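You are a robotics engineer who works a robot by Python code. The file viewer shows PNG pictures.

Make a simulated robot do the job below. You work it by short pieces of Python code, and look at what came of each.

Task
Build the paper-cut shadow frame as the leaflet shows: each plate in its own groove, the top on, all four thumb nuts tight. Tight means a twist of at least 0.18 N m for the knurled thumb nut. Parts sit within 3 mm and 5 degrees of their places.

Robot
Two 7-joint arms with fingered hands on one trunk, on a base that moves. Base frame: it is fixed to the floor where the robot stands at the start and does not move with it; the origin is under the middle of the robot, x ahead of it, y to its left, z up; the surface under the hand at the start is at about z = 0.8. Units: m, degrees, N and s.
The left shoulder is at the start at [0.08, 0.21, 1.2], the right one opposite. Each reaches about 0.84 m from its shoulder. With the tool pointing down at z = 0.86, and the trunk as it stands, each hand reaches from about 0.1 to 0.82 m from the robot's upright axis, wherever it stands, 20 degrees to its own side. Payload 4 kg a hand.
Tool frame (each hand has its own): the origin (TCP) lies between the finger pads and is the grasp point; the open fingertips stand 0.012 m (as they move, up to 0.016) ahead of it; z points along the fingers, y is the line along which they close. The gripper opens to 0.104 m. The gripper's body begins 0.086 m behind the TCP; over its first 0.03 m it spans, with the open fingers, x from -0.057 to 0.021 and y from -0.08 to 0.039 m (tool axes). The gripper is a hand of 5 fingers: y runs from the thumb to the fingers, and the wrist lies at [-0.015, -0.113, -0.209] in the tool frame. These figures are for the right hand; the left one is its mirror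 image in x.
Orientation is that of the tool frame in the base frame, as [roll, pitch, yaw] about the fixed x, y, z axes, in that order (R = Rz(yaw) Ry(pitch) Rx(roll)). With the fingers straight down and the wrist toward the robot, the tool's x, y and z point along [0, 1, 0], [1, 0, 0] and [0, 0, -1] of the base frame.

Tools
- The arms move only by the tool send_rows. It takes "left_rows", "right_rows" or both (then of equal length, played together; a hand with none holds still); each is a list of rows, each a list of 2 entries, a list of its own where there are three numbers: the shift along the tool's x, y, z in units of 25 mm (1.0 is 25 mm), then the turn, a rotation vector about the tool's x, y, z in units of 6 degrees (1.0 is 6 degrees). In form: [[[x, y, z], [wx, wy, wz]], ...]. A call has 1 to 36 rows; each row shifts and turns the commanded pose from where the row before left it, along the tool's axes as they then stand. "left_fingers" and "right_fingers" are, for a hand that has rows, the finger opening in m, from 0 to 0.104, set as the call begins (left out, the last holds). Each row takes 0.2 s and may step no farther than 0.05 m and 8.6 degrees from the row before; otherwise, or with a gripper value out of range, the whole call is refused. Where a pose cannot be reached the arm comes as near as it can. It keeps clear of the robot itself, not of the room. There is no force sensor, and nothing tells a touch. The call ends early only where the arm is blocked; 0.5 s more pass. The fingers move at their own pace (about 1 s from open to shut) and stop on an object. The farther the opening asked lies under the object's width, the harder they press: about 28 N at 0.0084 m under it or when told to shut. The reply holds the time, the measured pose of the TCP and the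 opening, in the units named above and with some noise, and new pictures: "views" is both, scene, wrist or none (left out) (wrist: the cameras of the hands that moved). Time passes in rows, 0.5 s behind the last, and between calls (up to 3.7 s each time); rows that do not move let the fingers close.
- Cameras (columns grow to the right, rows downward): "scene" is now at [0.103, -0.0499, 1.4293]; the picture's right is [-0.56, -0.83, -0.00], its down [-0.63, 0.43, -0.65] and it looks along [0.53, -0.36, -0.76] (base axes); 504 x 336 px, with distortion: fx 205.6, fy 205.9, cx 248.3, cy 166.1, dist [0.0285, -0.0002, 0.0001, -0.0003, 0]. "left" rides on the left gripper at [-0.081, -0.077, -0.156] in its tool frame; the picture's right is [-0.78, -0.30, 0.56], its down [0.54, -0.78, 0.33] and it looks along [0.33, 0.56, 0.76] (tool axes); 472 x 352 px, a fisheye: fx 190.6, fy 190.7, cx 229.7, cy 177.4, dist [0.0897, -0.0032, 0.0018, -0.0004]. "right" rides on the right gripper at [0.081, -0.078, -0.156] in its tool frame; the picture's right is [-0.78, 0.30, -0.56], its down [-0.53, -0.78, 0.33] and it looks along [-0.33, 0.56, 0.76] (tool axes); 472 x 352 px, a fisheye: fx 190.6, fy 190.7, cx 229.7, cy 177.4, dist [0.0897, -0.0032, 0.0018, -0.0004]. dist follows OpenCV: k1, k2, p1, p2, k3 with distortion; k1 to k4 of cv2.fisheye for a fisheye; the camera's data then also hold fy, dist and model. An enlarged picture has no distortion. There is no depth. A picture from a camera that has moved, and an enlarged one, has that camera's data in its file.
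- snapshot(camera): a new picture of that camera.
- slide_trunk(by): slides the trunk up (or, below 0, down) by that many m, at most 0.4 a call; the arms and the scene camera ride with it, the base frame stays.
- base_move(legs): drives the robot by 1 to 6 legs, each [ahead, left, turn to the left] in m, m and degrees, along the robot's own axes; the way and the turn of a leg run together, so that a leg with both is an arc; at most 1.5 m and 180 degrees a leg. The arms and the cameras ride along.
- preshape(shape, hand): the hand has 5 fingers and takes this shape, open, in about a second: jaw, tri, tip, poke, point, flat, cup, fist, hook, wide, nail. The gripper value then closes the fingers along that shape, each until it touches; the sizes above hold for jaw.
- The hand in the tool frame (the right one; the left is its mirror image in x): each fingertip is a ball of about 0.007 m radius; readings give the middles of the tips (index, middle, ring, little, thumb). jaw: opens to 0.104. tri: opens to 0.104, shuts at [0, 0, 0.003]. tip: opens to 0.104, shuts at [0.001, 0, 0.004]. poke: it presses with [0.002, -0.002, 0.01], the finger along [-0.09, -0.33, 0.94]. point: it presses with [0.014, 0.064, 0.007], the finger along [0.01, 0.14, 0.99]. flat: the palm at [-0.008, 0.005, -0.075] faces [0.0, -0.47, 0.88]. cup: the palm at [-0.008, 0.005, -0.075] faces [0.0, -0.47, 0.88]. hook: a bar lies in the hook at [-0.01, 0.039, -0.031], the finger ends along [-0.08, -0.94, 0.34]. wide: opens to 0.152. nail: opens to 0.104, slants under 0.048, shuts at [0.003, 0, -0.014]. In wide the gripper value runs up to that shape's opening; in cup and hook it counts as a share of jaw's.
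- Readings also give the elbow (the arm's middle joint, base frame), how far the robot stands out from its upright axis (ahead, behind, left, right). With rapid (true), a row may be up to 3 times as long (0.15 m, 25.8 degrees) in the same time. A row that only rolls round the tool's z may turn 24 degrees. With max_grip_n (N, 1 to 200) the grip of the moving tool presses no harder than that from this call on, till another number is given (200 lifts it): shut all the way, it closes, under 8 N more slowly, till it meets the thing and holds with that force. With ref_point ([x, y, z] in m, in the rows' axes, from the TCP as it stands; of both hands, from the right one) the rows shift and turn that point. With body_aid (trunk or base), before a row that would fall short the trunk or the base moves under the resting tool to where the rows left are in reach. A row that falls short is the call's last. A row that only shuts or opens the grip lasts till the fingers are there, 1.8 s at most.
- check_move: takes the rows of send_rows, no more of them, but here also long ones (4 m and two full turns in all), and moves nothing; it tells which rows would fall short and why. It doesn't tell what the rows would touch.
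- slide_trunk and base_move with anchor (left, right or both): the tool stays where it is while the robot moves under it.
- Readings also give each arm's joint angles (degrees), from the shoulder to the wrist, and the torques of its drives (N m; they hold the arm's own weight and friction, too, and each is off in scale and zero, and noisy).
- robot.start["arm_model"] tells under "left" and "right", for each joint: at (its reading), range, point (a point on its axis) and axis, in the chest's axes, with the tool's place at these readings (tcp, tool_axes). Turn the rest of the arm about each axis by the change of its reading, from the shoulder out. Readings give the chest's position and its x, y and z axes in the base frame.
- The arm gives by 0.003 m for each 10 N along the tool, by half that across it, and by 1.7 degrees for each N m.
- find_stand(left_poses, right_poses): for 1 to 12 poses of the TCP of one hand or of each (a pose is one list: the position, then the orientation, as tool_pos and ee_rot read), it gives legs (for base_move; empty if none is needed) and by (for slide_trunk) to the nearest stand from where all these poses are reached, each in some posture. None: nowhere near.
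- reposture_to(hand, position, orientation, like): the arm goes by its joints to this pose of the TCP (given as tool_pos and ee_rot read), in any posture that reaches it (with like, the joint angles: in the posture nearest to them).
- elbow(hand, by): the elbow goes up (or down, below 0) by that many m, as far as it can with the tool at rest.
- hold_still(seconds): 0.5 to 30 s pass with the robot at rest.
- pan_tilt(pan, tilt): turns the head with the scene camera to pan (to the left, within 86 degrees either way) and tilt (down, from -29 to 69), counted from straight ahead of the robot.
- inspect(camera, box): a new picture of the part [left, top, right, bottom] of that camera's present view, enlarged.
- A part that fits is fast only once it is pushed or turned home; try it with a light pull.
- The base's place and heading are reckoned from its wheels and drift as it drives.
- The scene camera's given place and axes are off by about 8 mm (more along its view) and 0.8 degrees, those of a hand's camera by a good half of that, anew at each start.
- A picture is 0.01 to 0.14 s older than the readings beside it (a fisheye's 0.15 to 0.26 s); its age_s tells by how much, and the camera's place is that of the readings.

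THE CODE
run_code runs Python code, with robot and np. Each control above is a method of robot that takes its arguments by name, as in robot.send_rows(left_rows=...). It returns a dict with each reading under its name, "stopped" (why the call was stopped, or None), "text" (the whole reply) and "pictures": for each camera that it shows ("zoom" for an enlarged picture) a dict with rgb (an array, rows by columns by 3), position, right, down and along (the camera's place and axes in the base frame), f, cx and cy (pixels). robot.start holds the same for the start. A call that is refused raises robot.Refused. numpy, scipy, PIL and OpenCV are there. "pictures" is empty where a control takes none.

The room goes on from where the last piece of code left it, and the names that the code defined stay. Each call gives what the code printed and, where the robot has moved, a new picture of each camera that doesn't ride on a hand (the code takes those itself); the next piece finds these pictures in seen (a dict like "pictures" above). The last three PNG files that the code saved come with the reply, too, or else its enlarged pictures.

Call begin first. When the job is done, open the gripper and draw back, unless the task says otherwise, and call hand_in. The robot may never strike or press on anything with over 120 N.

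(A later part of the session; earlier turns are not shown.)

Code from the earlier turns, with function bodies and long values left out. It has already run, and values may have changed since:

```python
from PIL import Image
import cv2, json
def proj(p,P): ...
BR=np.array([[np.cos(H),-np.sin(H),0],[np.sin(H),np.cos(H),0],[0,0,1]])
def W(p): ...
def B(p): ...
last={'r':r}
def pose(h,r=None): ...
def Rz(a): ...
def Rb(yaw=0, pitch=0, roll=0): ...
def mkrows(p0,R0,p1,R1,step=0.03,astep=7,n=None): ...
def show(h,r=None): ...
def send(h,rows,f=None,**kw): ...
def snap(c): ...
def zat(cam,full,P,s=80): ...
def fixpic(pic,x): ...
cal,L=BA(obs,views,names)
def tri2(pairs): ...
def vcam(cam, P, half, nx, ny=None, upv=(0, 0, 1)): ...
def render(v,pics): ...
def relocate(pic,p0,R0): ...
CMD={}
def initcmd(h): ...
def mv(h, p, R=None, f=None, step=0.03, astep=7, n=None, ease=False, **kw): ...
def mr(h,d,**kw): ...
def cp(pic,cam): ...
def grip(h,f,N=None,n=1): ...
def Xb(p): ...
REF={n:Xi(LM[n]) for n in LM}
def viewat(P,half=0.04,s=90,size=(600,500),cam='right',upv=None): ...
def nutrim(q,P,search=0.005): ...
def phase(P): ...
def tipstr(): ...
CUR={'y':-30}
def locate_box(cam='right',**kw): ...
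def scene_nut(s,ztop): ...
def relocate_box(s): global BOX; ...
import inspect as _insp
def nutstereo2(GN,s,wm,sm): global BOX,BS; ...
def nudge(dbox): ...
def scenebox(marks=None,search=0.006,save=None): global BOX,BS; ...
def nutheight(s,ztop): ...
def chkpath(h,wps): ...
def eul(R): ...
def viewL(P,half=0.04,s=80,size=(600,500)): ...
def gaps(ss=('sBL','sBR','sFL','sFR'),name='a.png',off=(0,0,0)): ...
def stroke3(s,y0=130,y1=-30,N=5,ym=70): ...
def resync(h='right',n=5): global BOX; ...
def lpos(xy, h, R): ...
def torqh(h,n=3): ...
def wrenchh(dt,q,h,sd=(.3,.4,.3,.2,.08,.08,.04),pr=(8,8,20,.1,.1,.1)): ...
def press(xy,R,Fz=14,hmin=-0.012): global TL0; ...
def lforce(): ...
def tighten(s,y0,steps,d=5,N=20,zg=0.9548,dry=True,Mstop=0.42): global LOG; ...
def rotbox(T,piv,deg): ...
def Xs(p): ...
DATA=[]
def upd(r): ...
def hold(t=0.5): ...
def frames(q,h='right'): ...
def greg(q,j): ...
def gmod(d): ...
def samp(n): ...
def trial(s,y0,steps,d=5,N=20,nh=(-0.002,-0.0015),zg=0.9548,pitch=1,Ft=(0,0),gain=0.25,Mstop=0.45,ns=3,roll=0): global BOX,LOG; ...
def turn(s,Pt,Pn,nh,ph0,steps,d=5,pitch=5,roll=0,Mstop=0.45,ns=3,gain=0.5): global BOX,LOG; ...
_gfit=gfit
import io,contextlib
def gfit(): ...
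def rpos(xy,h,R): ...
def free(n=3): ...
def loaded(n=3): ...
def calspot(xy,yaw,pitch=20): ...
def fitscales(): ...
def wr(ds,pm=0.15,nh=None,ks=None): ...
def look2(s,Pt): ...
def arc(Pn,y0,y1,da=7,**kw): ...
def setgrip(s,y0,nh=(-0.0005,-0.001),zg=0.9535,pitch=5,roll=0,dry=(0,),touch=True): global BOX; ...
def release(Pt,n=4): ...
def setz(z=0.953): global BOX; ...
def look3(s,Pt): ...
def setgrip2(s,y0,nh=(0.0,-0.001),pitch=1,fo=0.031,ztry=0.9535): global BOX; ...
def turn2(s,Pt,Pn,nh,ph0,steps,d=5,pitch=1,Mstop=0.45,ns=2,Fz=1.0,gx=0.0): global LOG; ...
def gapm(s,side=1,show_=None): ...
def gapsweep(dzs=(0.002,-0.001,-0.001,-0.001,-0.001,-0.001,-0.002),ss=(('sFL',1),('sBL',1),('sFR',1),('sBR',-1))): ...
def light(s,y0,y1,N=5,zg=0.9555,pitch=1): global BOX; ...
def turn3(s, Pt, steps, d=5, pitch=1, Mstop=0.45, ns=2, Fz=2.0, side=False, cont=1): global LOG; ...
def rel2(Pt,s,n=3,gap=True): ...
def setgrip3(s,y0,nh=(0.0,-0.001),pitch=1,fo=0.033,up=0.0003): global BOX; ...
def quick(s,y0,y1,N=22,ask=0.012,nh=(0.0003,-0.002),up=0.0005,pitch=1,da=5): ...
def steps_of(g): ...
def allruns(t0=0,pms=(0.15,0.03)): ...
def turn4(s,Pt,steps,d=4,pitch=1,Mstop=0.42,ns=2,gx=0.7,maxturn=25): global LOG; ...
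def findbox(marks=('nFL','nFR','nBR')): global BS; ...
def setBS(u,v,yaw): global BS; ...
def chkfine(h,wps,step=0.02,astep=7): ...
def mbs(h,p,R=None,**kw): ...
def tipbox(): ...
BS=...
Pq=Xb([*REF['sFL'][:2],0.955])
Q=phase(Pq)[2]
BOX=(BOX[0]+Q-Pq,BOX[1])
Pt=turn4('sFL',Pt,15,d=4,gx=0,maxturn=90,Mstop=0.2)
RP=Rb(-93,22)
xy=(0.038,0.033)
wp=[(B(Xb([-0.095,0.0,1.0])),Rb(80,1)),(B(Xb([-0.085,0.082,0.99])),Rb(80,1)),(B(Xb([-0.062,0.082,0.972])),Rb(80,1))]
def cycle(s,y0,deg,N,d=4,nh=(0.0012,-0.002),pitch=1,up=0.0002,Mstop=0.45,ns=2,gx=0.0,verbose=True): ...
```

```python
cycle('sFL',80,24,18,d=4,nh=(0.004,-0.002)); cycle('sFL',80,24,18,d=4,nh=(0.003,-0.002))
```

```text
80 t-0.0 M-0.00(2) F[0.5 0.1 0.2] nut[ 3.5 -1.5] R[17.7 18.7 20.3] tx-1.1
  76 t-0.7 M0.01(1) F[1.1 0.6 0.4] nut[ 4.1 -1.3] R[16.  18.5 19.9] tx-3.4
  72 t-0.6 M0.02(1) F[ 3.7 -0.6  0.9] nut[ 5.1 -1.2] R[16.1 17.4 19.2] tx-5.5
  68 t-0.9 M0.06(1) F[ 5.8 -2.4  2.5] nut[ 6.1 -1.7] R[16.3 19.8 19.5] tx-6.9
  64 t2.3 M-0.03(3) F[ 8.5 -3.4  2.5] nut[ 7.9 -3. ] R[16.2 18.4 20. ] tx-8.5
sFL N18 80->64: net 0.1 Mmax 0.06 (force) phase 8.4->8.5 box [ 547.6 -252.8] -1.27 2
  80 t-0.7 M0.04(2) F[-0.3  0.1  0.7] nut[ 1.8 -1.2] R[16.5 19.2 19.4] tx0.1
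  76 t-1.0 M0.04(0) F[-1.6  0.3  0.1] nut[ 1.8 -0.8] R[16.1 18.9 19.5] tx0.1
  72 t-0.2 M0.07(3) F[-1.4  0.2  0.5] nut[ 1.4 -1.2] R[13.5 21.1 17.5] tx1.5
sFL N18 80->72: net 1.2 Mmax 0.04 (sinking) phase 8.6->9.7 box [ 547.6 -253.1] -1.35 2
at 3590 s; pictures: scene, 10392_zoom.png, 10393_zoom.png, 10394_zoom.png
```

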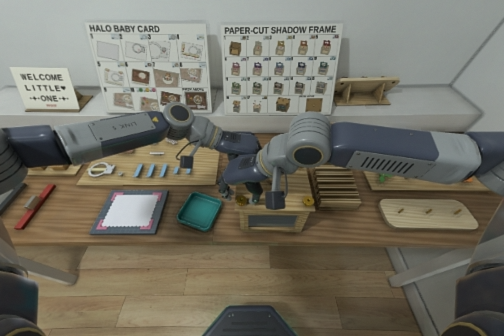

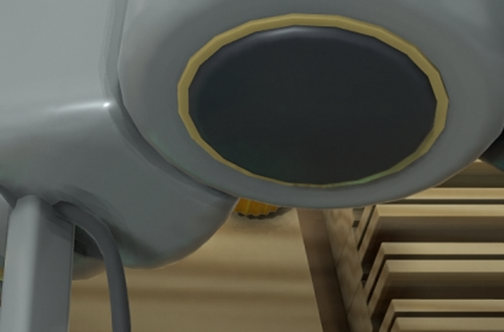

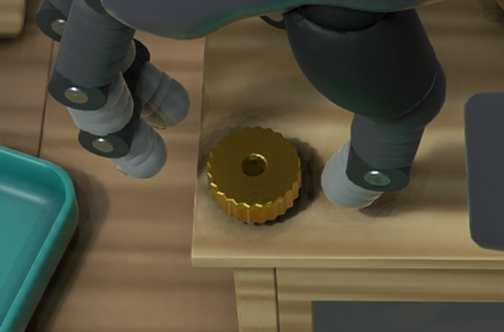

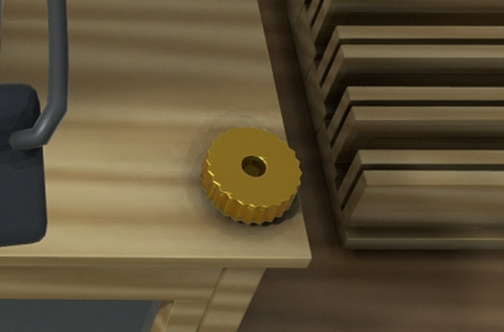

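```python
def brisk(s,y0,deg,N,da=8,nh=(0.0015,-0.002),pitch=1,up=0.0002,extra=0,fast=False):
    with contextlib.redirect_stdout(io.StringIO()): Pt=setgrip3(s,y0,nh=nh,up=up,fo=0.038,pitch=pitch)
    R=Rb(y0,pitch); b0=scenebox(); pin,amp,Q,q=phase(Pt); nh_=R.T@(Q-CMD['right'][0]); nh_[2]=0; Pn=CMD['right'][0]+R@nh_
    rows=[]; p,R0=CMD['right']
    for y in np.linspace(y0,y0-deg,int(np.ceil(deg/da))+1)[1:]:
        R=Rb(y,pitch); rows+=mkrows(p,R0,Pn-R@nh_,R,n=1); p,R0=Pn-R@nh_,R
    grip('right',0.0,N); t0=tipstr(); ds=[]
    try:
        r=send('right',rows,**({'rapid':True} if da>8.5 else {})); CMD['right']=(p,R0); CUR['y']=y0-deg; ds.append(DATA[-1]); t1=tipstr()
        if extra: ds+=samp(extra)
    finally:
        grip('right',0.038,n=2)
    hold(); DATA[-1]['bad']=True; p2,a2,Q,q=phase(Pt); grip('right',0.042,n=1); mr('right',[0,0,0.008],step=0.004); samp(2); gfit(); b=scenebox()
    w=wr(ds[:1])[0]
    print('%s N%d %d->%d nut0 %s: turned(mod15) %.1f  M'%(s,N,y0,y0-deg,np.round(nh_[:2]*1000,1),(pin-p2+2)%15-2),[float(round(-wr([d])[0][5],2)) for d in ds],'F',np.round(R0.T@W(w[:3]),1),'phase %.1f->%.1f'%(pin,p2),'box',b[0][:2],b[1],b[2],'\n    ',t0,t1,r['stopped'])
    assert np.linalg.norm((b[0]-b0[0])[:2])<3 and abs(b[1]-b0[1])<1,'box moved'
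brisk('sFL',80,16,12,extra=2); brisk('sFL',80,16,12,extra=2)
```

```text
sFL N12 80->64 nut0 [ 0.6 -1.6]: turned(mod15) 1.1  M [0.14, 0.1, 0.1] F [-2.7  1.7  3.9] phase 9.8->8.7 box [ 547.6 -253.1] -1.33 2 
     [[9.8, 13.1, 3.5], [-9.0, 16.2, 4.4], [1.3, -20.7, 3.5]] [[9.5, 11.2, 4.4], [-8.9, 15.6, 5.0], [-2.7, -20.1, 2.9]] None
sFL N12 80->64 nut0 [2.  1.9]: turned(mod15) -0.7  M [0.02, 0.11, 0.03] F [0.  3.8 5.7] phase 8.9->9.6 box [ 547.7 -253.1] -1.34 2 
     [[9.2, 18.8, 4.0], [-9.6, 19.3, 5.2], [0.2, -17.1, 4.9]] [[9.4, 18.3, 3.5], [-9.5, 19.3, 5.4], [-3.8, -16.1, 3.9]] None
at 3639 s; pictures: scene, 10507_zoom.png, 10508_zoom.png, 10509_zoom.png
```

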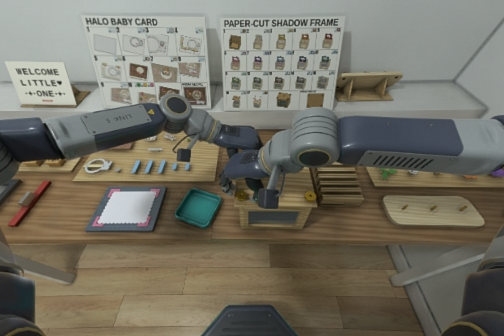

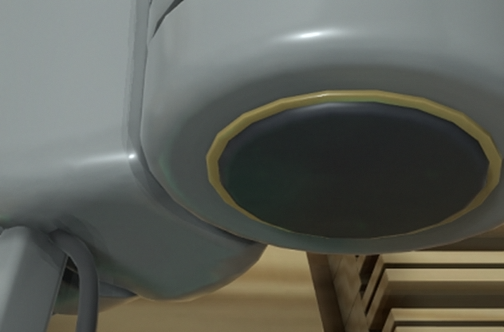

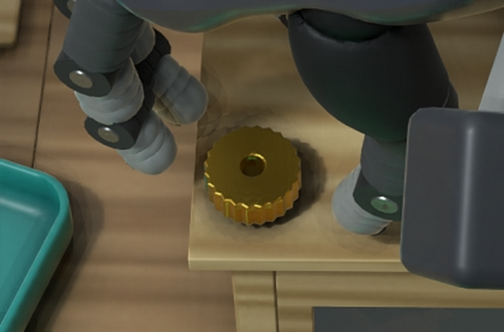

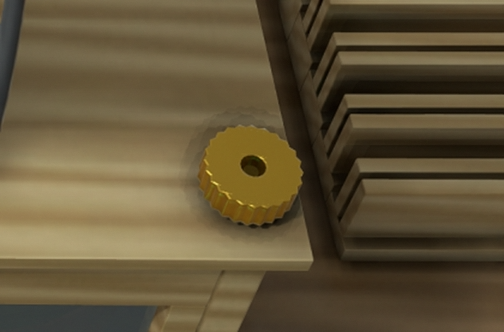

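```python
print(last['r']['chest position'],lforce()); show('left'); show('right')
brisk('sFL',80,12,12,da=6,extra=1); brisk('sFL',80,12,18,da=6,extra=1); print(last['r']['chest position'])
```

```text
[0.0241, -0.2096, 1.1506] [  2.9  -4.9 -19.6]
left t=3640 bench [ 0.5864 -0.2101  0.951 ] roll,pitch,yaw [  0.   22.9 -93. ] w 0.0 q [32.4, 92.6, -103.7, 80.7, -24.9, 45.4, 102.0] elb [0.428 0.203 1.167] stop None
right t=3640 bench [ 0.4892 -0.1721  0.9637] roll,pitch,yaw [ 0.1  1.  64. ] w 0.0436 q [35.8, 97.8, -90.2, 115.4, 85.0, -50.0, 19.9] elb [ 0.414 -0.584  1.191] stop None
sFL N12 80->68 nut0 [ 2. -2.]: turned(mod15) 0.8  M [0.15, 0.08] F [-3.1  1.7  1. ] phase 9.7->8.9 box [ 547.7 -253.1] -1.36 2 
     [[9.1, 13.1, 3.7], [-9.7, 13.2, 4.0], [0.4, -22.3, 3.3]] [[9.4, 11.6, 3.8], [-9.7, 13.2, 4.0], [-1.9, -20.9, 3.1]] None
sFL N18 80->68 nut0 [ 1.9 -2.3]: turned(mod15) -0.4  M [0.01, 0.04] F [0.3 0.3 1.6] phase 8.7->9.1 box [ 547.8 -253.2] -1.36 2 
     [[8.8, 13.6, 3.2], [-8.6, 13.4, 4.1], [-0.3, -21.3, 2.6]] [[8.8, 13.6, 3.2], [-9.4, 14.8, 4.0], [-2.5, -21.4, 2.4]] None
[0.025, -0.2099, 1.1526]
at 3681 s; pictures: scene, 10618_zoom.png, 10619_zoom.png, 10620_zoom.png
```

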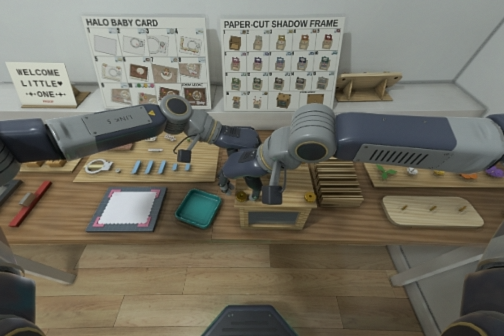

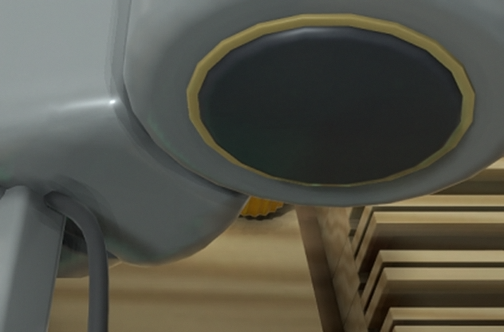

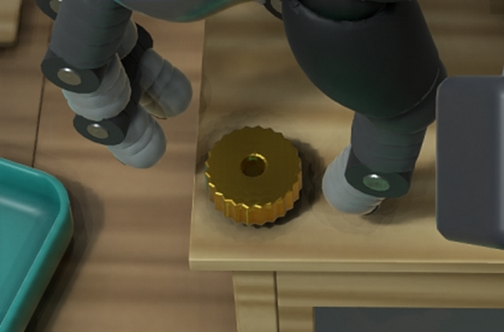

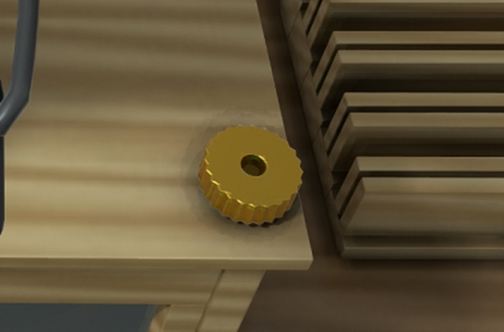

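```python
mr('right',[0,0,0.012],step=0.005); mr('right',[-0.02,0,0.015],step=0.008); arc(Xb([-0.082,0.082,0.995]),CUR['y'],75); mbs('right',B(Xb([-0.10,0.0,1.005])),Rb(75,1),step=0.015); mbs('right',[0.48,-0.42,1.05],Rb(75,1),step=0.02); CUR['y']=75
mr('left',[0,0,0.02],step=0.004); mr('left',[0,0,0.04],step=0.012); resync('left',3); mbs('left',[0.54,-0.02,1.05],Rb(-70,22),step=0.025)
print(scenebox())
r=upd(robot.base_move(legs=[[-0.15,0,0]])); print(r['stopped'],r['robot x, y, heading'],r['chest position']); hold(); initcmd('left'); initcmd('right'); resync('left',3); resync()
print(scenebox(search=0.008),scenebox()); BOX=(BS[0].copy(),BS[1].copy())
r=upd(robot.preshape(shape='tip',hand='right'))
for f in (0.045,0.025,0.015):
    grip('right',f,10,n=2); hold(); print(f,last['r']['right_gripper_width'],np.round(np.array(last['r']['right_fingertips'])*1000,1).tolist())
grip('right',0.045,n=2)
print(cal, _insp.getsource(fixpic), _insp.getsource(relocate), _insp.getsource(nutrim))
```

```text
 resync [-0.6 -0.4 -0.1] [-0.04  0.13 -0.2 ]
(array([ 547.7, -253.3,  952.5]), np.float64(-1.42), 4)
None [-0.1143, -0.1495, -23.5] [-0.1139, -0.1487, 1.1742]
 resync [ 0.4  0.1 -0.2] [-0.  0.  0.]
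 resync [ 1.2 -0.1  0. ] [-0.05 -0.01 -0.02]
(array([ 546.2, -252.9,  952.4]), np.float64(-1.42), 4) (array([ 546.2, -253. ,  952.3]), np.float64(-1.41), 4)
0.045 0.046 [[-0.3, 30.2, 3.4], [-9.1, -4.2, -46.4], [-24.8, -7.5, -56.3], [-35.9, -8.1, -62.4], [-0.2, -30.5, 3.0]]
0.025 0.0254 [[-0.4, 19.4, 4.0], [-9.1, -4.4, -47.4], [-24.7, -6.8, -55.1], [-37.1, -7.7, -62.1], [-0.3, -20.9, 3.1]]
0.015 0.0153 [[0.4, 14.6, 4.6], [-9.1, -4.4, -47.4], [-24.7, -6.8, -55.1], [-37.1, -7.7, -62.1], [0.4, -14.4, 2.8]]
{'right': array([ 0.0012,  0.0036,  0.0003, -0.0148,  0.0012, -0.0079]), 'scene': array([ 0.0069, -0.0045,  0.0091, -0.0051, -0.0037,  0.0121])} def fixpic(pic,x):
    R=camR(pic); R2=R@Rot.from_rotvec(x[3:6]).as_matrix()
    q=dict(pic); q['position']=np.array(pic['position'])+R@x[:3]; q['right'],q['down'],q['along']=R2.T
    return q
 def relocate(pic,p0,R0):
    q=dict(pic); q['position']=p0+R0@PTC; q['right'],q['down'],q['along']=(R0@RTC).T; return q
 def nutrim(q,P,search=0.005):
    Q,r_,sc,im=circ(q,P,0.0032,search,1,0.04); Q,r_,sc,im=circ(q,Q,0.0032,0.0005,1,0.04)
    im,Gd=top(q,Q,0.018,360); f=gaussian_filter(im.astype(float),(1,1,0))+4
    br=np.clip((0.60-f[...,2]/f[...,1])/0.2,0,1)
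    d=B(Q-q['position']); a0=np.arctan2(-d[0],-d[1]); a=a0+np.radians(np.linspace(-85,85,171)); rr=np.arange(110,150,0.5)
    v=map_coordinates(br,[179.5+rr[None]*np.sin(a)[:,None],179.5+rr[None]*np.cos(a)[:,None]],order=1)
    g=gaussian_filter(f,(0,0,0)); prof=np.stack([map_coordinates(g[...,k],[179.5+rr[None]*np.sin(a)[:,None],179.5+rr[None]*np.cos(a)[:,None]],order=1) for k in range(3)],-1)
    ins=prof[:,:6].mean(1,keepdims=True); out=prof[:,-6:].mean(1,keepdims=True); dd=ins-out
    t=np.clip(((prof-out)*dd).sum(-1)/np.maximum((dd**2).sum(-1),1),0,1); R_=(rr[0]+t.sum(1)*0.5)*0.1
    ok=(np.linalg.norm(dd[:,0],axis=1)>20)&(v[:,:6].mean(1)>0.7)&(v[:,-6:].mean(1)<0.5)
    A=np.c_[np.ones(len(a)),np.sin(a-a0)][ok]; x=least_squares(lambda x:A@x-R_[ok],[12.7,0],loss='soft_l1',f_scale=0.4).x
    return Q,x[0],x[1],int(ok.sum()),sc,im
at 3711 s; pictures: scene, 10656_zoom.png, 10657_zoom.png, 10658_zoom.png
```

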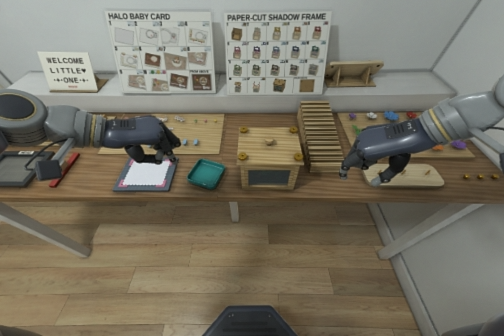

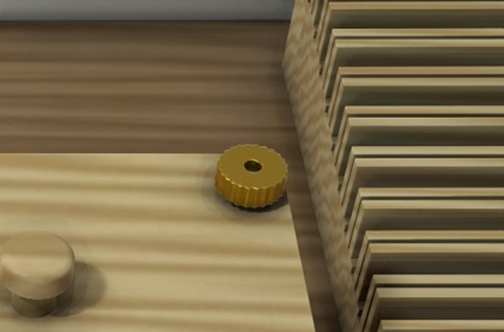

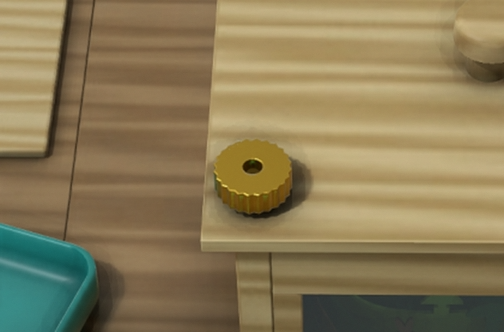

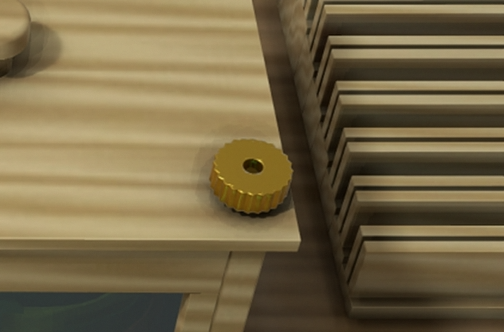

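```python
mbs('right',[0.42,-0.40,1.0],Rb(20,35),step=0.02); hold(); hold()
pr_=cp(snap('right'),'right'); ps_=cp(snap('scene'),'scene')
Pc=W(np.array([0.62,-0.44,0.85]))
zr=cp(zat('right',pr_,Pc,200),'right'); zs=cp(zat('scene',ps_,Pc,130),'scene')
ims=[]
for z_,half in ((zr,0.17),(zs,0.17)):
    v=vcam(z_['position'],Pc,half,760,700,(0,0,1)); im=render(v,[z_]).copy()
    for zz,col in ((0.80,(0,255,0)),(0.85,(255,255,0)),(0.90,(255,0,0))):
        for vv in (-0.40,):
            a=proj(v,W(np.array([0.52,vv,zz]))); b=proj(v,W(np.array([0.78,vv,zz]))); cv2.line(im,tuple(np.int32(a)),tuple(np.int32(b)),col,1)
    ims.append(im)
Image.fromarray(np.hstack(ims)).save('a.png'); VR=vcam(zr['position'],Pc,0.17,760,700,(0,0,1)); VS=vcam(zs['position'],Pc,0.17,760,700,(0,0,1)); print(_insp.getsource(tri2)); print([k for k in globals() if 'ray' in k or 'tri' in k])
```

```text
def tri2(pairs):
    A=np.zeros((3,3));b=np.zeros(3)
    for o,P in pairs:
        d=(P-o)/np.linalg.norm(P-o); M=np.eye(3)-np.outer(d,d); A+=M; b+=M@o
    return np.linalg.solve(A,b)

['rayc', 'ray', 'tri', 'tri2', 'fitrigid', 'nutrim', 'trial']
at 3714 s; pictures: scene, a.png
```

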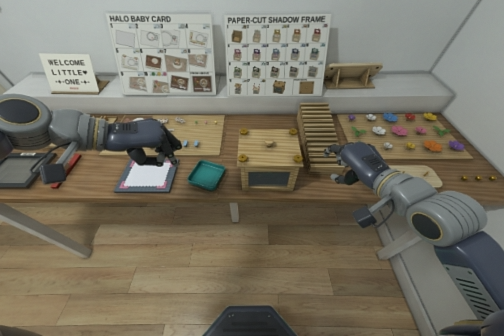

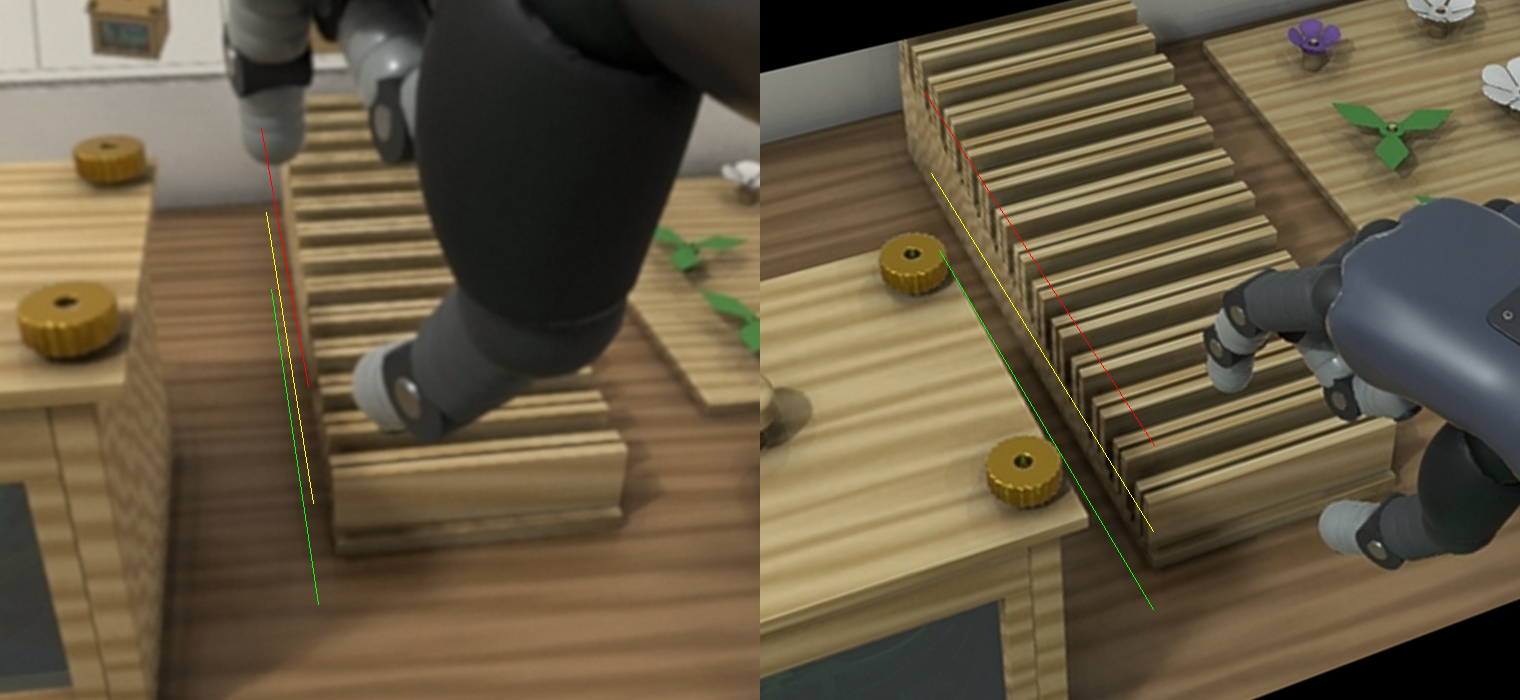

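```python
def Rs(psi,al=8,h='right',roll=0):
    p,a=np.radians(psi),np.radians(al); z=np.array([np.cos(a)*np.cos(p),np.cos(a)*np.sin(p),-np.sin(a)]); x=np.array([np.sin(a)*np.cos(p),np.sin(a)*np.sin(p),np.cos(a)])
    if h=='left': x=-x
    return BR@np.c_[x,np.cross(z,x),z]@Rz(roll)
nFRb=B(Xs([-0.0599,-0.0819,0.951])); nBRb=B(Xs([0.0599,-0.0819,0.951])); print(nFRb,nBRb)
show('right')
chkfine('right',[([0.44,-0.42,1.07],CMD['right'][1]),([0.46,-0.40,1.07],Rs(70))],step=0.03)
chkfine('right',[([0.44,-0.42,1.07],CMD['right'][1]),([0.46,-0.40,1.07],Rs(70)),(nFRb,Rs(80)),(nFRb,Rs(40))],step=0.04,astep=8)
chkfine('right',[([0.44,-0.42,1.07],CMD['right'][1]),([0.46,-0.40,1.07],Rs(70)),(nBRb,Rs(105)),(nBRb,Rs(65))],step=0.04,astep=8)
```

```text
[ 0.4843 -0.3334  0.951 ] [ 0.604  -0.3363  0.9509]
right t=3714 bench [ 0.4164 -0.3998  0.9999] roll,pitch,yaw [ 0.2 34.7 19.9] w 0.0454 q [99.5, 48.0, -94.3, 129.0, 47.9, -40.4, 5.3] elb [-0.022 -0.608  0.984] stop None
15 every row is in reach
22 every row is in reach
24 every row is in reach
at 3714 s; pictures: scene
```

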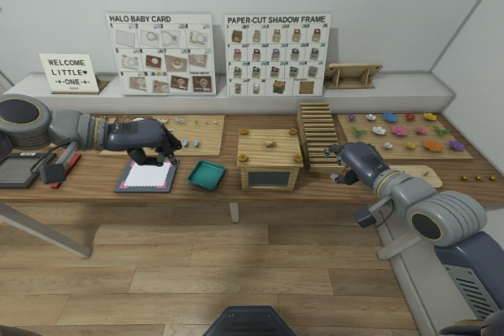

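```python
mbs('right',[0.44,-0.42,1.07],CMD['right'][1],step=0.02); mbs('right',[0.46,-0.40,1.07],Rs(70),step=0.02); show('right')
RP=Rb(-62,22); xy=(0.0,0.031)
wp=[(B(lpos(xy,0.05,RP)),RP),(B(lpos(xy,0.01,RP)),RP)]
assert chkfine('left',wp+[(B(lpos(xy,-0.012,RP)),RP)])
for p,R_ in wp: mbs('left',p,R_,step=0.015)
resync('left',3); hP=press(xy,RP,Fz=18,hmin=-0.014)
R=Rs(75); mbs('right',B(Xs([-0.0599,-0.0819,0.985])-0.02*R[:,2]),R,step=0.012); resync(); BOX=(BS[0].copy(),BS[1].copy()); show('right')
p=snap('right'); im,v=viewat(Xs([-0.06,-0.082,0.96]),0.06,110,(640,600)); i2,v=viewL(Xs([-0.06,-0.09,0.96]),0.06,110,(640,600)); Image.fromarray(np.hstack([cv2.resize(p['rgb'],(805,600)),im,i2])).save('a.png')
```

```text
right t=3718 bench [ 0.4591 -0.3999  1.0694] roll,pitch,yaw [ 82.    0.1 -20.3] w 0.0454 q [90.1, 37.1, -73.7, 110.1, 89.5, -45.1, 41.4] elb [ 0.014 -0.568  0.94 ] stop None
17 every row is in reach
 resync [ 0.2 -1.9  0. ] [-0.3  -0.02 -0.1 ]
 h 1 F [0.2 0.3 0.1] z read -0.5 tip [-1.8 -1.4  3.3]
 h -1 F [ 1.3 -2.2 -4.7] z read 1.8 tip [-2.2  1.1  3.3]
 h -3 F [ 1.4 -1.9 -6.6] z read 3.7 tip [-2.2  1.1  3.3]
!! off [-0.2  2.7  5.6] 0.6 None
 h -5 F [  2.5  -3.1 -12.2] z read 5.6 tip [-2.2  1.1  3.3]
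!! off [-1.1  3.5  7.9] 0.8 None
 h -7 F [  1.5  -2.1 -15.2] z read 7.6 tip [-2.2  0.7  2.3]
!! off [-0.8  3.3  9.7] 0.9 None
 h -9 F [  2.4  -1.5 -18. ] z read 9.8 tip [-2.2  0.7  2.3]
 resync [-1.5  0.2  0.2] [-0.07 -0.12 -0.09]
right t=3743 bench [ 0.4776 -0.3523  0.988 ] roll,pitch,yaw [ 82.    0.1 -15.1] w 0.046 q [85.5, 28.1, -79.5, 99.3, 93.5, -42.5, 22.4] elb [ 0.024 -0.533  0.917] stop None
at 3743 s; pictures: scene
```

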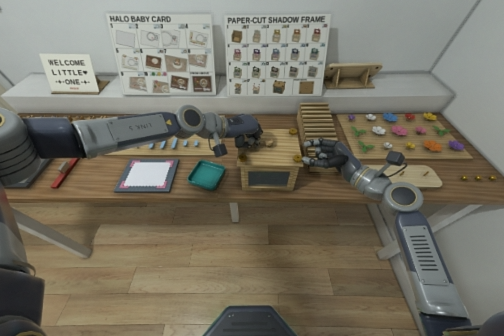

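```python
p=snap('right'); Image.fromarray(cv2.resize(p['rgb'],(805,600))).save('b.png')
im,v=viewat(Xs([-0.06,-0.082,0.96]),0.06,110,(640,600)); i2,v=viewL(Xs([-0.06,-0.09,0.96]),0.07,110,(640,600)); Image.fromarray(np.hstack([im,i2])).save('a.png')
Bx,sim,O=locate_box(names=['nFR','nBR','nFL'],force=('nFR','nBR','nFL')); Image.fromarray(sim).save('c.png')
```

```text
box right at [ 546.8 -252.8  954.6] [ 0.1   0.16 -1.16] nFR:0.02 nBR:0.02 nFL:0.02
at 3743 s; pictures: b.png, a.png, c.png
```

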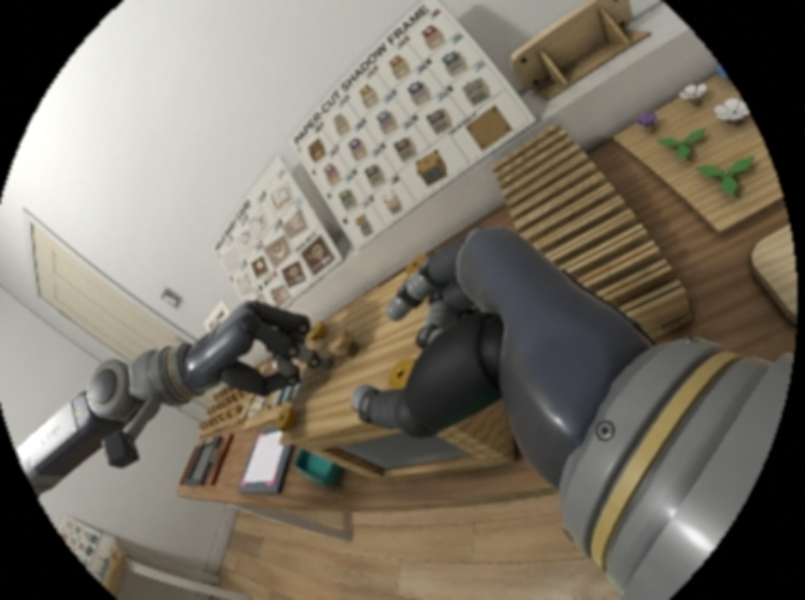

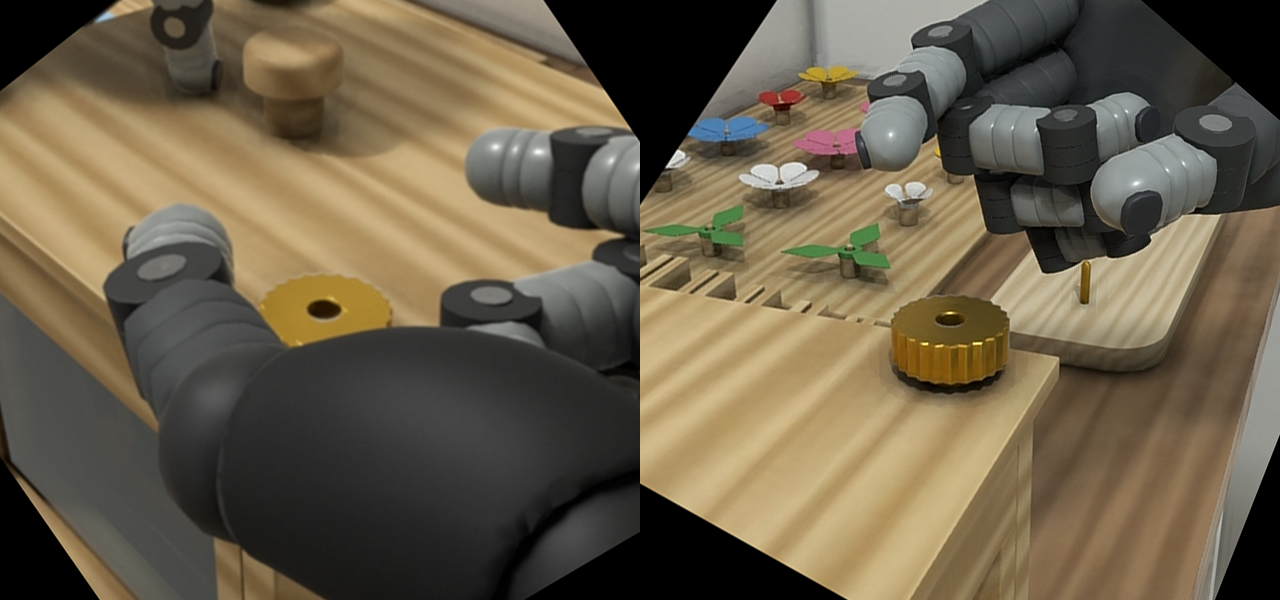

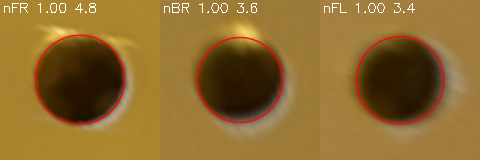

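```python
BOX=Bx
for d in DATA: d['bad']=True
NS=np.array([0,0,0.002])   # nut axis in the tool frame
def sidep(s,psi,z,al=8): R=Rs(psi,al); return Xb([*REF[s][:2],z])-R@NS,R
def sidemv(s,psi,z,al=8,**kw):
    p,R=sidep(s,psi,z,al); mbs('right',B(p),R,**kw); CUR['psi']=psi
sidemv('sFR',75,0.972,step=0.005)
for psi in (80,70,60,50,40,50,60,70,80): sidemv('sFR',psi,0.968,step=0.005,astep=4); samp(3)
_gfit()
Bx,sim,O=locate_box(names=['nFR','nBR','nFL'],force=('nFR','nBR','nFL'))
if len(O)==3: BOX=Bx
for z in (0.96,0.956,0.953,0.9515):
    sidemv('sFR',80,z,step=0.002); ds=samp(2); [d.update(bad=(z<0.955)) for d in ds]; print(z,np.round(wr(ds)[0],2),np.round(pose('right')[0][2],4))
im,v=viewat(Xb([-0.06,-0.082,0.952]),0.04,90,(640,520)); i2,v=viewL(Xs([-0.06,-0.082,0.95]),0.04,70,(640,520)); Image.fromarray(np.hstack([im,i2])).save('a.png')
```

```text
j1 rms 0.186 pairdiff 0.240 off -2.19 fric 0.021
 j2 rms 0.194 pairdiff 0.144 off 0.00 fric -0.032
 j3 rms 0.111 pairdiff 0.131 off -0.20 fric 0.077
 j4 rms 0.131 pairdiff 0.155 off 0.01 fric 0.044
 j5 rms 0.028 pairdiff 0.032 off 0.08 fric -0.000
 j6 rms 0.023 pairdiff 0.019 off -0.10 fric -0.015
 j7 rms 0.019 pairdiff 0.020 off -0.00 fric -0.005
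 box right at [ 547.3 -251.7  955.6] [ 0.17  0.19 -1.27] nFR:0.01 nBR:0.02 nFL:0.02
0.96 [ 0.35 -0.67  0.12 -0.01  0.03  0.18] 0.9627
0.956 [ 1.   -0.31  0.06  0.    0.01  0.24] 0.9576
0.953 [ 0.52 -0.56  0.04  0.    0.01  0.17] 0.9569
0.9515 [ 0.66 -0.31  0.61 -0.04 -0.01  0.13] 0.9537
at 3775 s; pictures: scene, a.png
```

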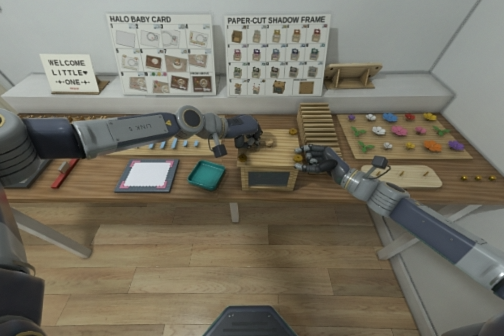

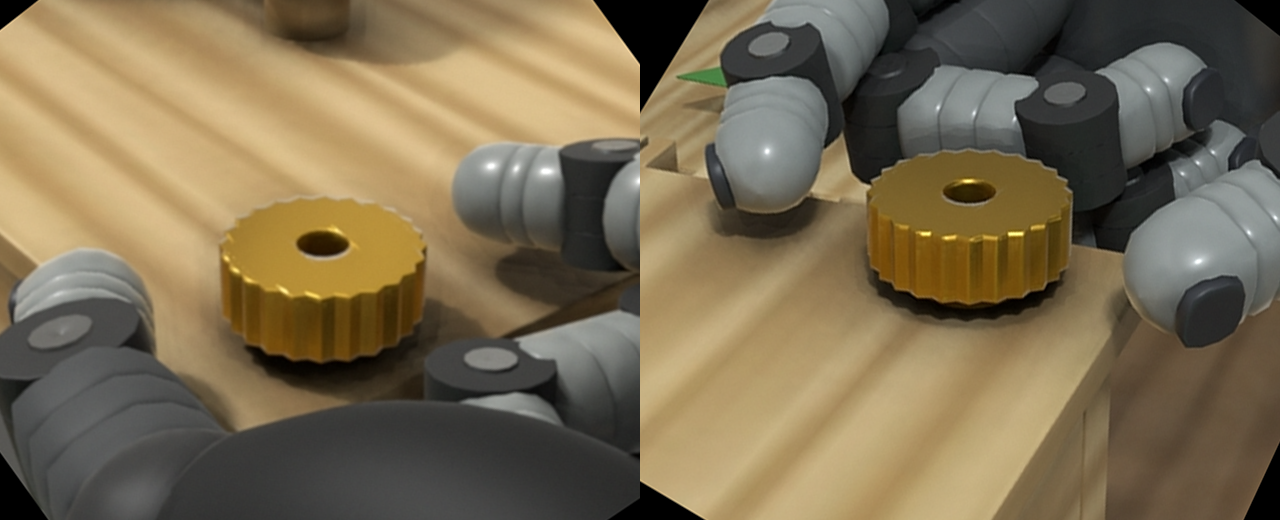

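```python
P=Xb([*REF['sFR'][:2],0.953])
a,_=viewat(P,0.04,90,(600,500),'right')
b,_=viewat(Xs([*REF['sFR'][:2],0.953]),0.04,70,(600,500),'scene')
Image.fromarray(np.hstack([a,b])).save('v1.png')
print(tipstr())
print(last['r']['right_fingertips'])
```

```text
[[-0.1, 29.3, 4.0], [-9.1, -4.4, -47.4], [-0.1, -29.8, 2.8]]
[[-0.0001, 0.0293, 0.004], [-0.0091, -0.0044, -0.0474], [-0.0247, -0.0068, -0.0551], [-0.0368, -0.0079, -0.0626], [-0.0001, -0.0298, 0.0028]]
at 3775 s; pictures: v1.png
```

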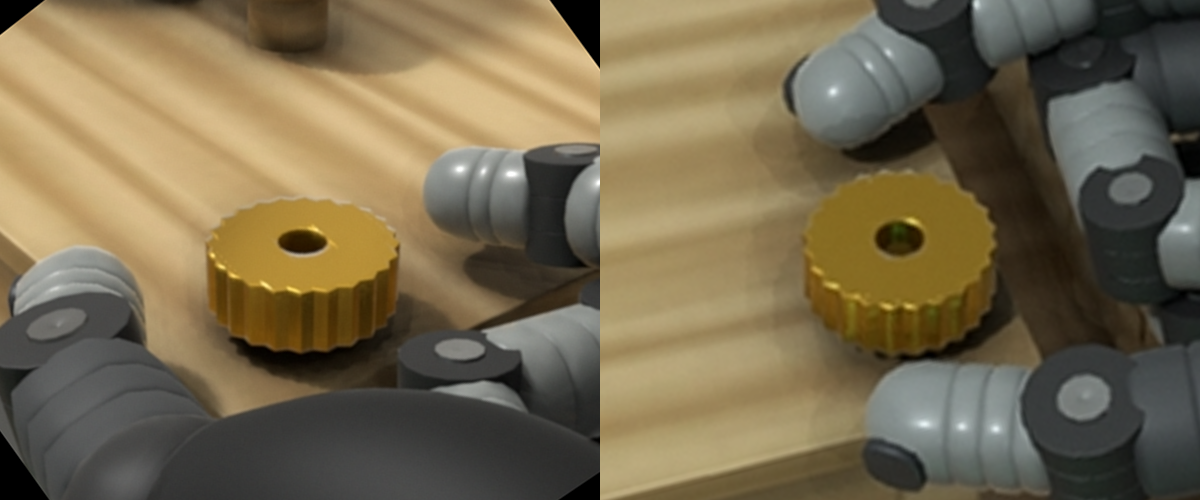

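```python
def look2(s,name='v1.png'):
    P=Xb([*REF[s][:2],0.953])
    a,_=viewat(P,0.035,90,(600,500),'right')
    b,_=viewat(Xs([*REF[s][:2],0.953]),0.035,70,(600,500),'scene')
    Image.fromarray(np.hstack([a,b])).save(name)
Pn=Xb(REF['sFR'])
try:
    ph,amp,Q,q=phase(Pn); print('phase',round(ph,2),round(amp,3),np.round(B(Q-Pn)*1000,1))
except Exception as e: print(e)
sidemv('sFR',80,0.9508)
d0=samp(4); gfit(); w,sd,res=wr(d0,0.04); print('open',np.round(w,3),round(sd,3),round(res,1))
grip('right',0.0,12,5)
d1=samp(3); w,sd,res=wr(d1,0.04); print('held',np.round(w,3),round(sd,3),round(res,1),d1[-1]['w'],tipstr())
look2('sFR')
try:
    ph,amp,Q,q=phase(Pn); print('phase',round(ph,2),round(amp,3),np.round(B(Q-Pn)*1000,1))
except Exception as e: print(e)
```

```text
phase 5.68 0.015 [2.3 2.3 0. ]
open [-0.501 -0.19   0.135 -0.01  -0.008 -0.066] 0.086 1.3
held [-0.004 -3.117  0.426 -0.021 -0.027 -0.007] 0.098 0.5 0.0232 [[0.8, 17.1, 3.5], [-7.8, -2.2, -58.2], [-0.3, -18.5, 3.8]]
phase 6.71 0.023 [ 2.1 -0.1  0. ]
at 3782 s; pictures: scene, v1.png
```

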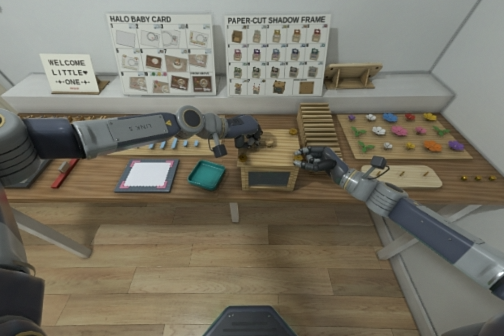

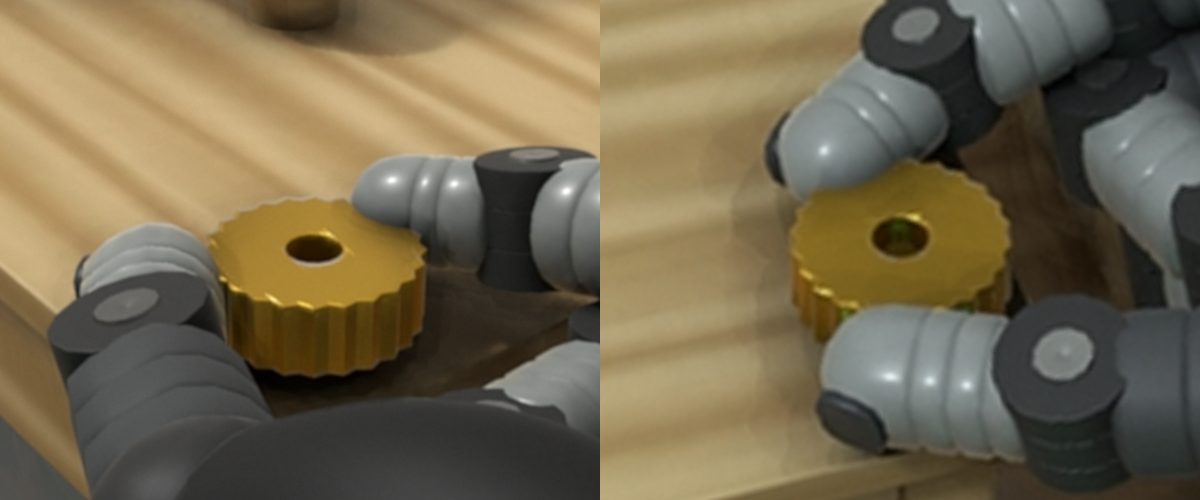

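```python
def tipsb(h='right'):
    p,R=pose(h); ft=np.array(last['r'][h+'_fingertips'])[[0,4]]; return np.round(np.array([B(p+R@f) for f in ft])*1000,1)
print(tipsb(), np.round(B(Xs(REF['sFR']))*1000,1), np.round(B(Xb(REF['sFR']))*1000,1))
grip('right',0.040,12,4)
for z in (0.9498,0.9488,0.9478,0.9468):
    sidemv('sFR',80,z); ds=samp(2)
    for d in ds: d['bad']=True
    w,sd,res=wr(ds,0.04); print(z,np.round(w,2),round(res,1),tipsb().tolist())
    if w[2]<-2.5: break
look2('sFR')
```

```text
[[ 502.4 -331.6  954.2]
 [ 467.4 -325.4  952.9]] [ 484.2 -333.4  952.4] [ 485.5 -332.2  955.5]
0.9498 [-0.29 -0.23  0.14 -0.01 -0.01  0.01] 1.6 [[513.0, -336.6, 952.0], [457.7, -328.0, 952.0]]
0.9488 [ 0.28 -0.01  0.07 -0.02  0.01  0.06] 2.4 [[512.1, -335.0, 949.9], [457.5, -326.7, 950.2]]
0.9478 [-0.41 -0.02  0.16 -0.01 -0.01 -0.07] 0.6 [[512.5, -336.2, 949.0], [457.9, -327.9, 949.3]]
0.9468 [ 0.4   0.14  0.11 -0.01 -0.01  0.04] 1.9 [[512.1, -336.3, 949.2], [457.5, -328.0, 949.5]]
at 3790 s; pictures: scene, v1.png
```

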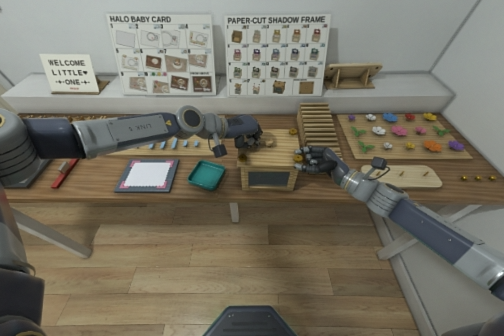

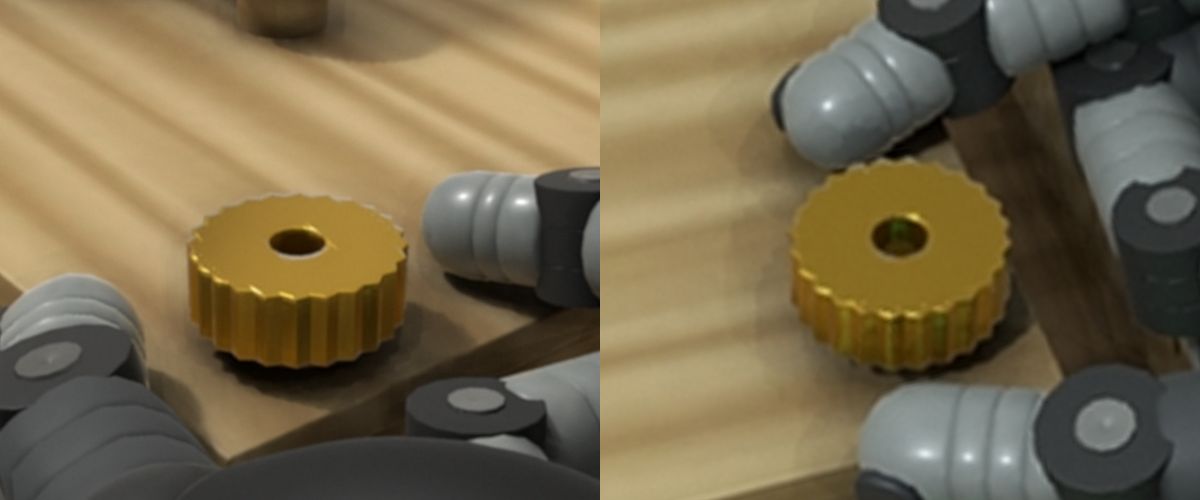

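```python
ZS=0.9475
sidemv('sFR',80,ZS)
d0=samp(4); gfit(); w0,sd,res=wr(d0,0.04); print('open',np.round(w0,3),round(sd,3),round(res,1),tipsb().tolist())
def phs(s):
    Pn=Xb(REF[s])
    try:
        ph,amp,Q,q=phase(Pn); return 'ph %.1f a %.3f d %s'%(ph,amp,np.round(B(Q-Pn)*1000,1)[:2])
    except Exception as e: return str(e)
print(phs('sFR'))
grip('right',0.0,15,5)
d1=samp(3); w,sd,res=wr(d1,0.04); print('held',np.round(w,3),round(sd,3),round(res,1),d1[-1]['w'],tipstr(),tipsb().tolist())
look2('sFR'); print(phs('sFR'))
```

```text
open [ 0.18   0.025  0.033  0.001 -0.008  0.034] 0.086 0.5 [[513.4, -335.8, 949.6], [458.8, -327.5, 949.9]]
ph 6.1 a 0.015 d [0.9 2.7]
held [-7.53  -5.235 -0.137 -0.045 -0.04  -0.167] 0.098 1.5 0.0084 [[1.2, 12.6, 6.1], [-8.0, 0.1, -55.8], [0.1, -19.8, 2.9]] [[501.8, -329.2, 951.0], [469.3, -326.7, 950.3]]
ph 8.0 a 0.030 d [-0.9 -0.6]
at 3799 s; pictures: scene, v1.png
```

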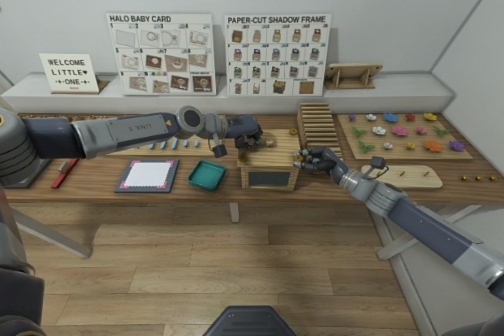

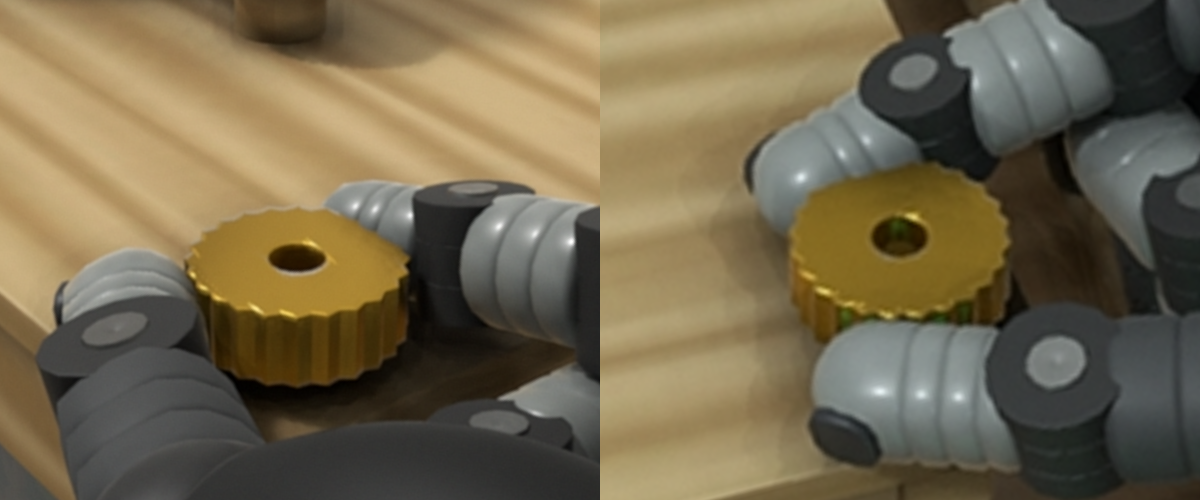

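```python
grip('right',0.040,15,4)
NS=np.array([0,0,0.0055])
sidemv('sFR',80,ZS)
d0=samp(2); gfit(); w0,sd,res=wr(d0,0.04); print('open',np.round(w0,3),round(sd,3),round(res,1),tipsb().tolist())
print(phs('sFR'))
grip('right',0.0,15,5)
d1=samp(2); w,sd,res=wr(d1,0.04); print('held',np.round(w,3),round(sd,3),round(res,1),d1[-1]['w'],tipstr(),tipsb().tolist())
look2('sFR'); print(phs('sFR'))
```

```text
open [ 0.192 -0.124 -0.108  0.009 -0.002  0.071] 0.111 0.9 [[514.6, -339.8, 951.8], [457.9, -330.6, 951.4]]
ph 6.4 a 0.010 d [0.6 0.8]
held [-0.289  6.953 -5.953 -0.021 -0.019  0.065] 0.122 0.7 0.0 [[4.0, -2.1, 1.8], [-9.2, -1.0, -52.0], [-5.3, 4.6, -2.3]] [[485.3, -338.4, 960.0], [491.0, -344.8, 951.4]]
ph 10.3 a 0.009 d [-4.6 -4.6]
at 3808 s; pictures: scene, v1.png
```

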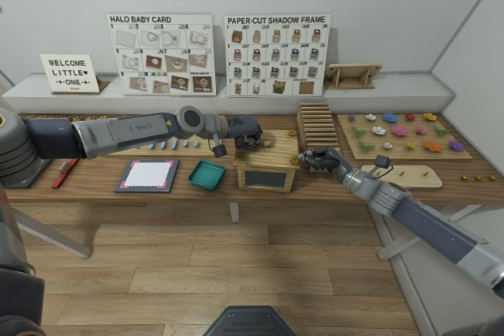

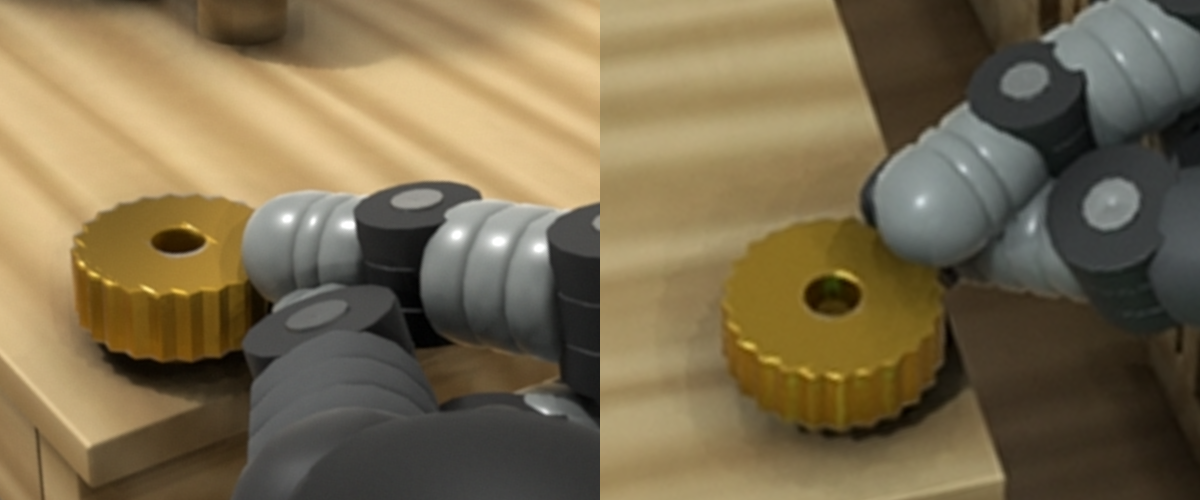

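```python
R=CMD['right'][1]
mv('right',CMD['right'][0]-R[:,2]*0.022+np.array([0,0,0.002]),R,step=0.008)
grip('right',0.045,15,4)
print(scenebox(['sFR','sBR','sFL'],0.016,save='v2.png'))
print(lforce())
print(np.round(B(Xs(REF['sFR']))*1000,1))
```

```text
(array([ 547.4, -247.7,  952.5]), np.float64(-5.23), 2)
[  1.3  -3.  -16.5]
[ 480.3 -323.8  952.5]
at 3812 s; pictures: scene, v2.png
```

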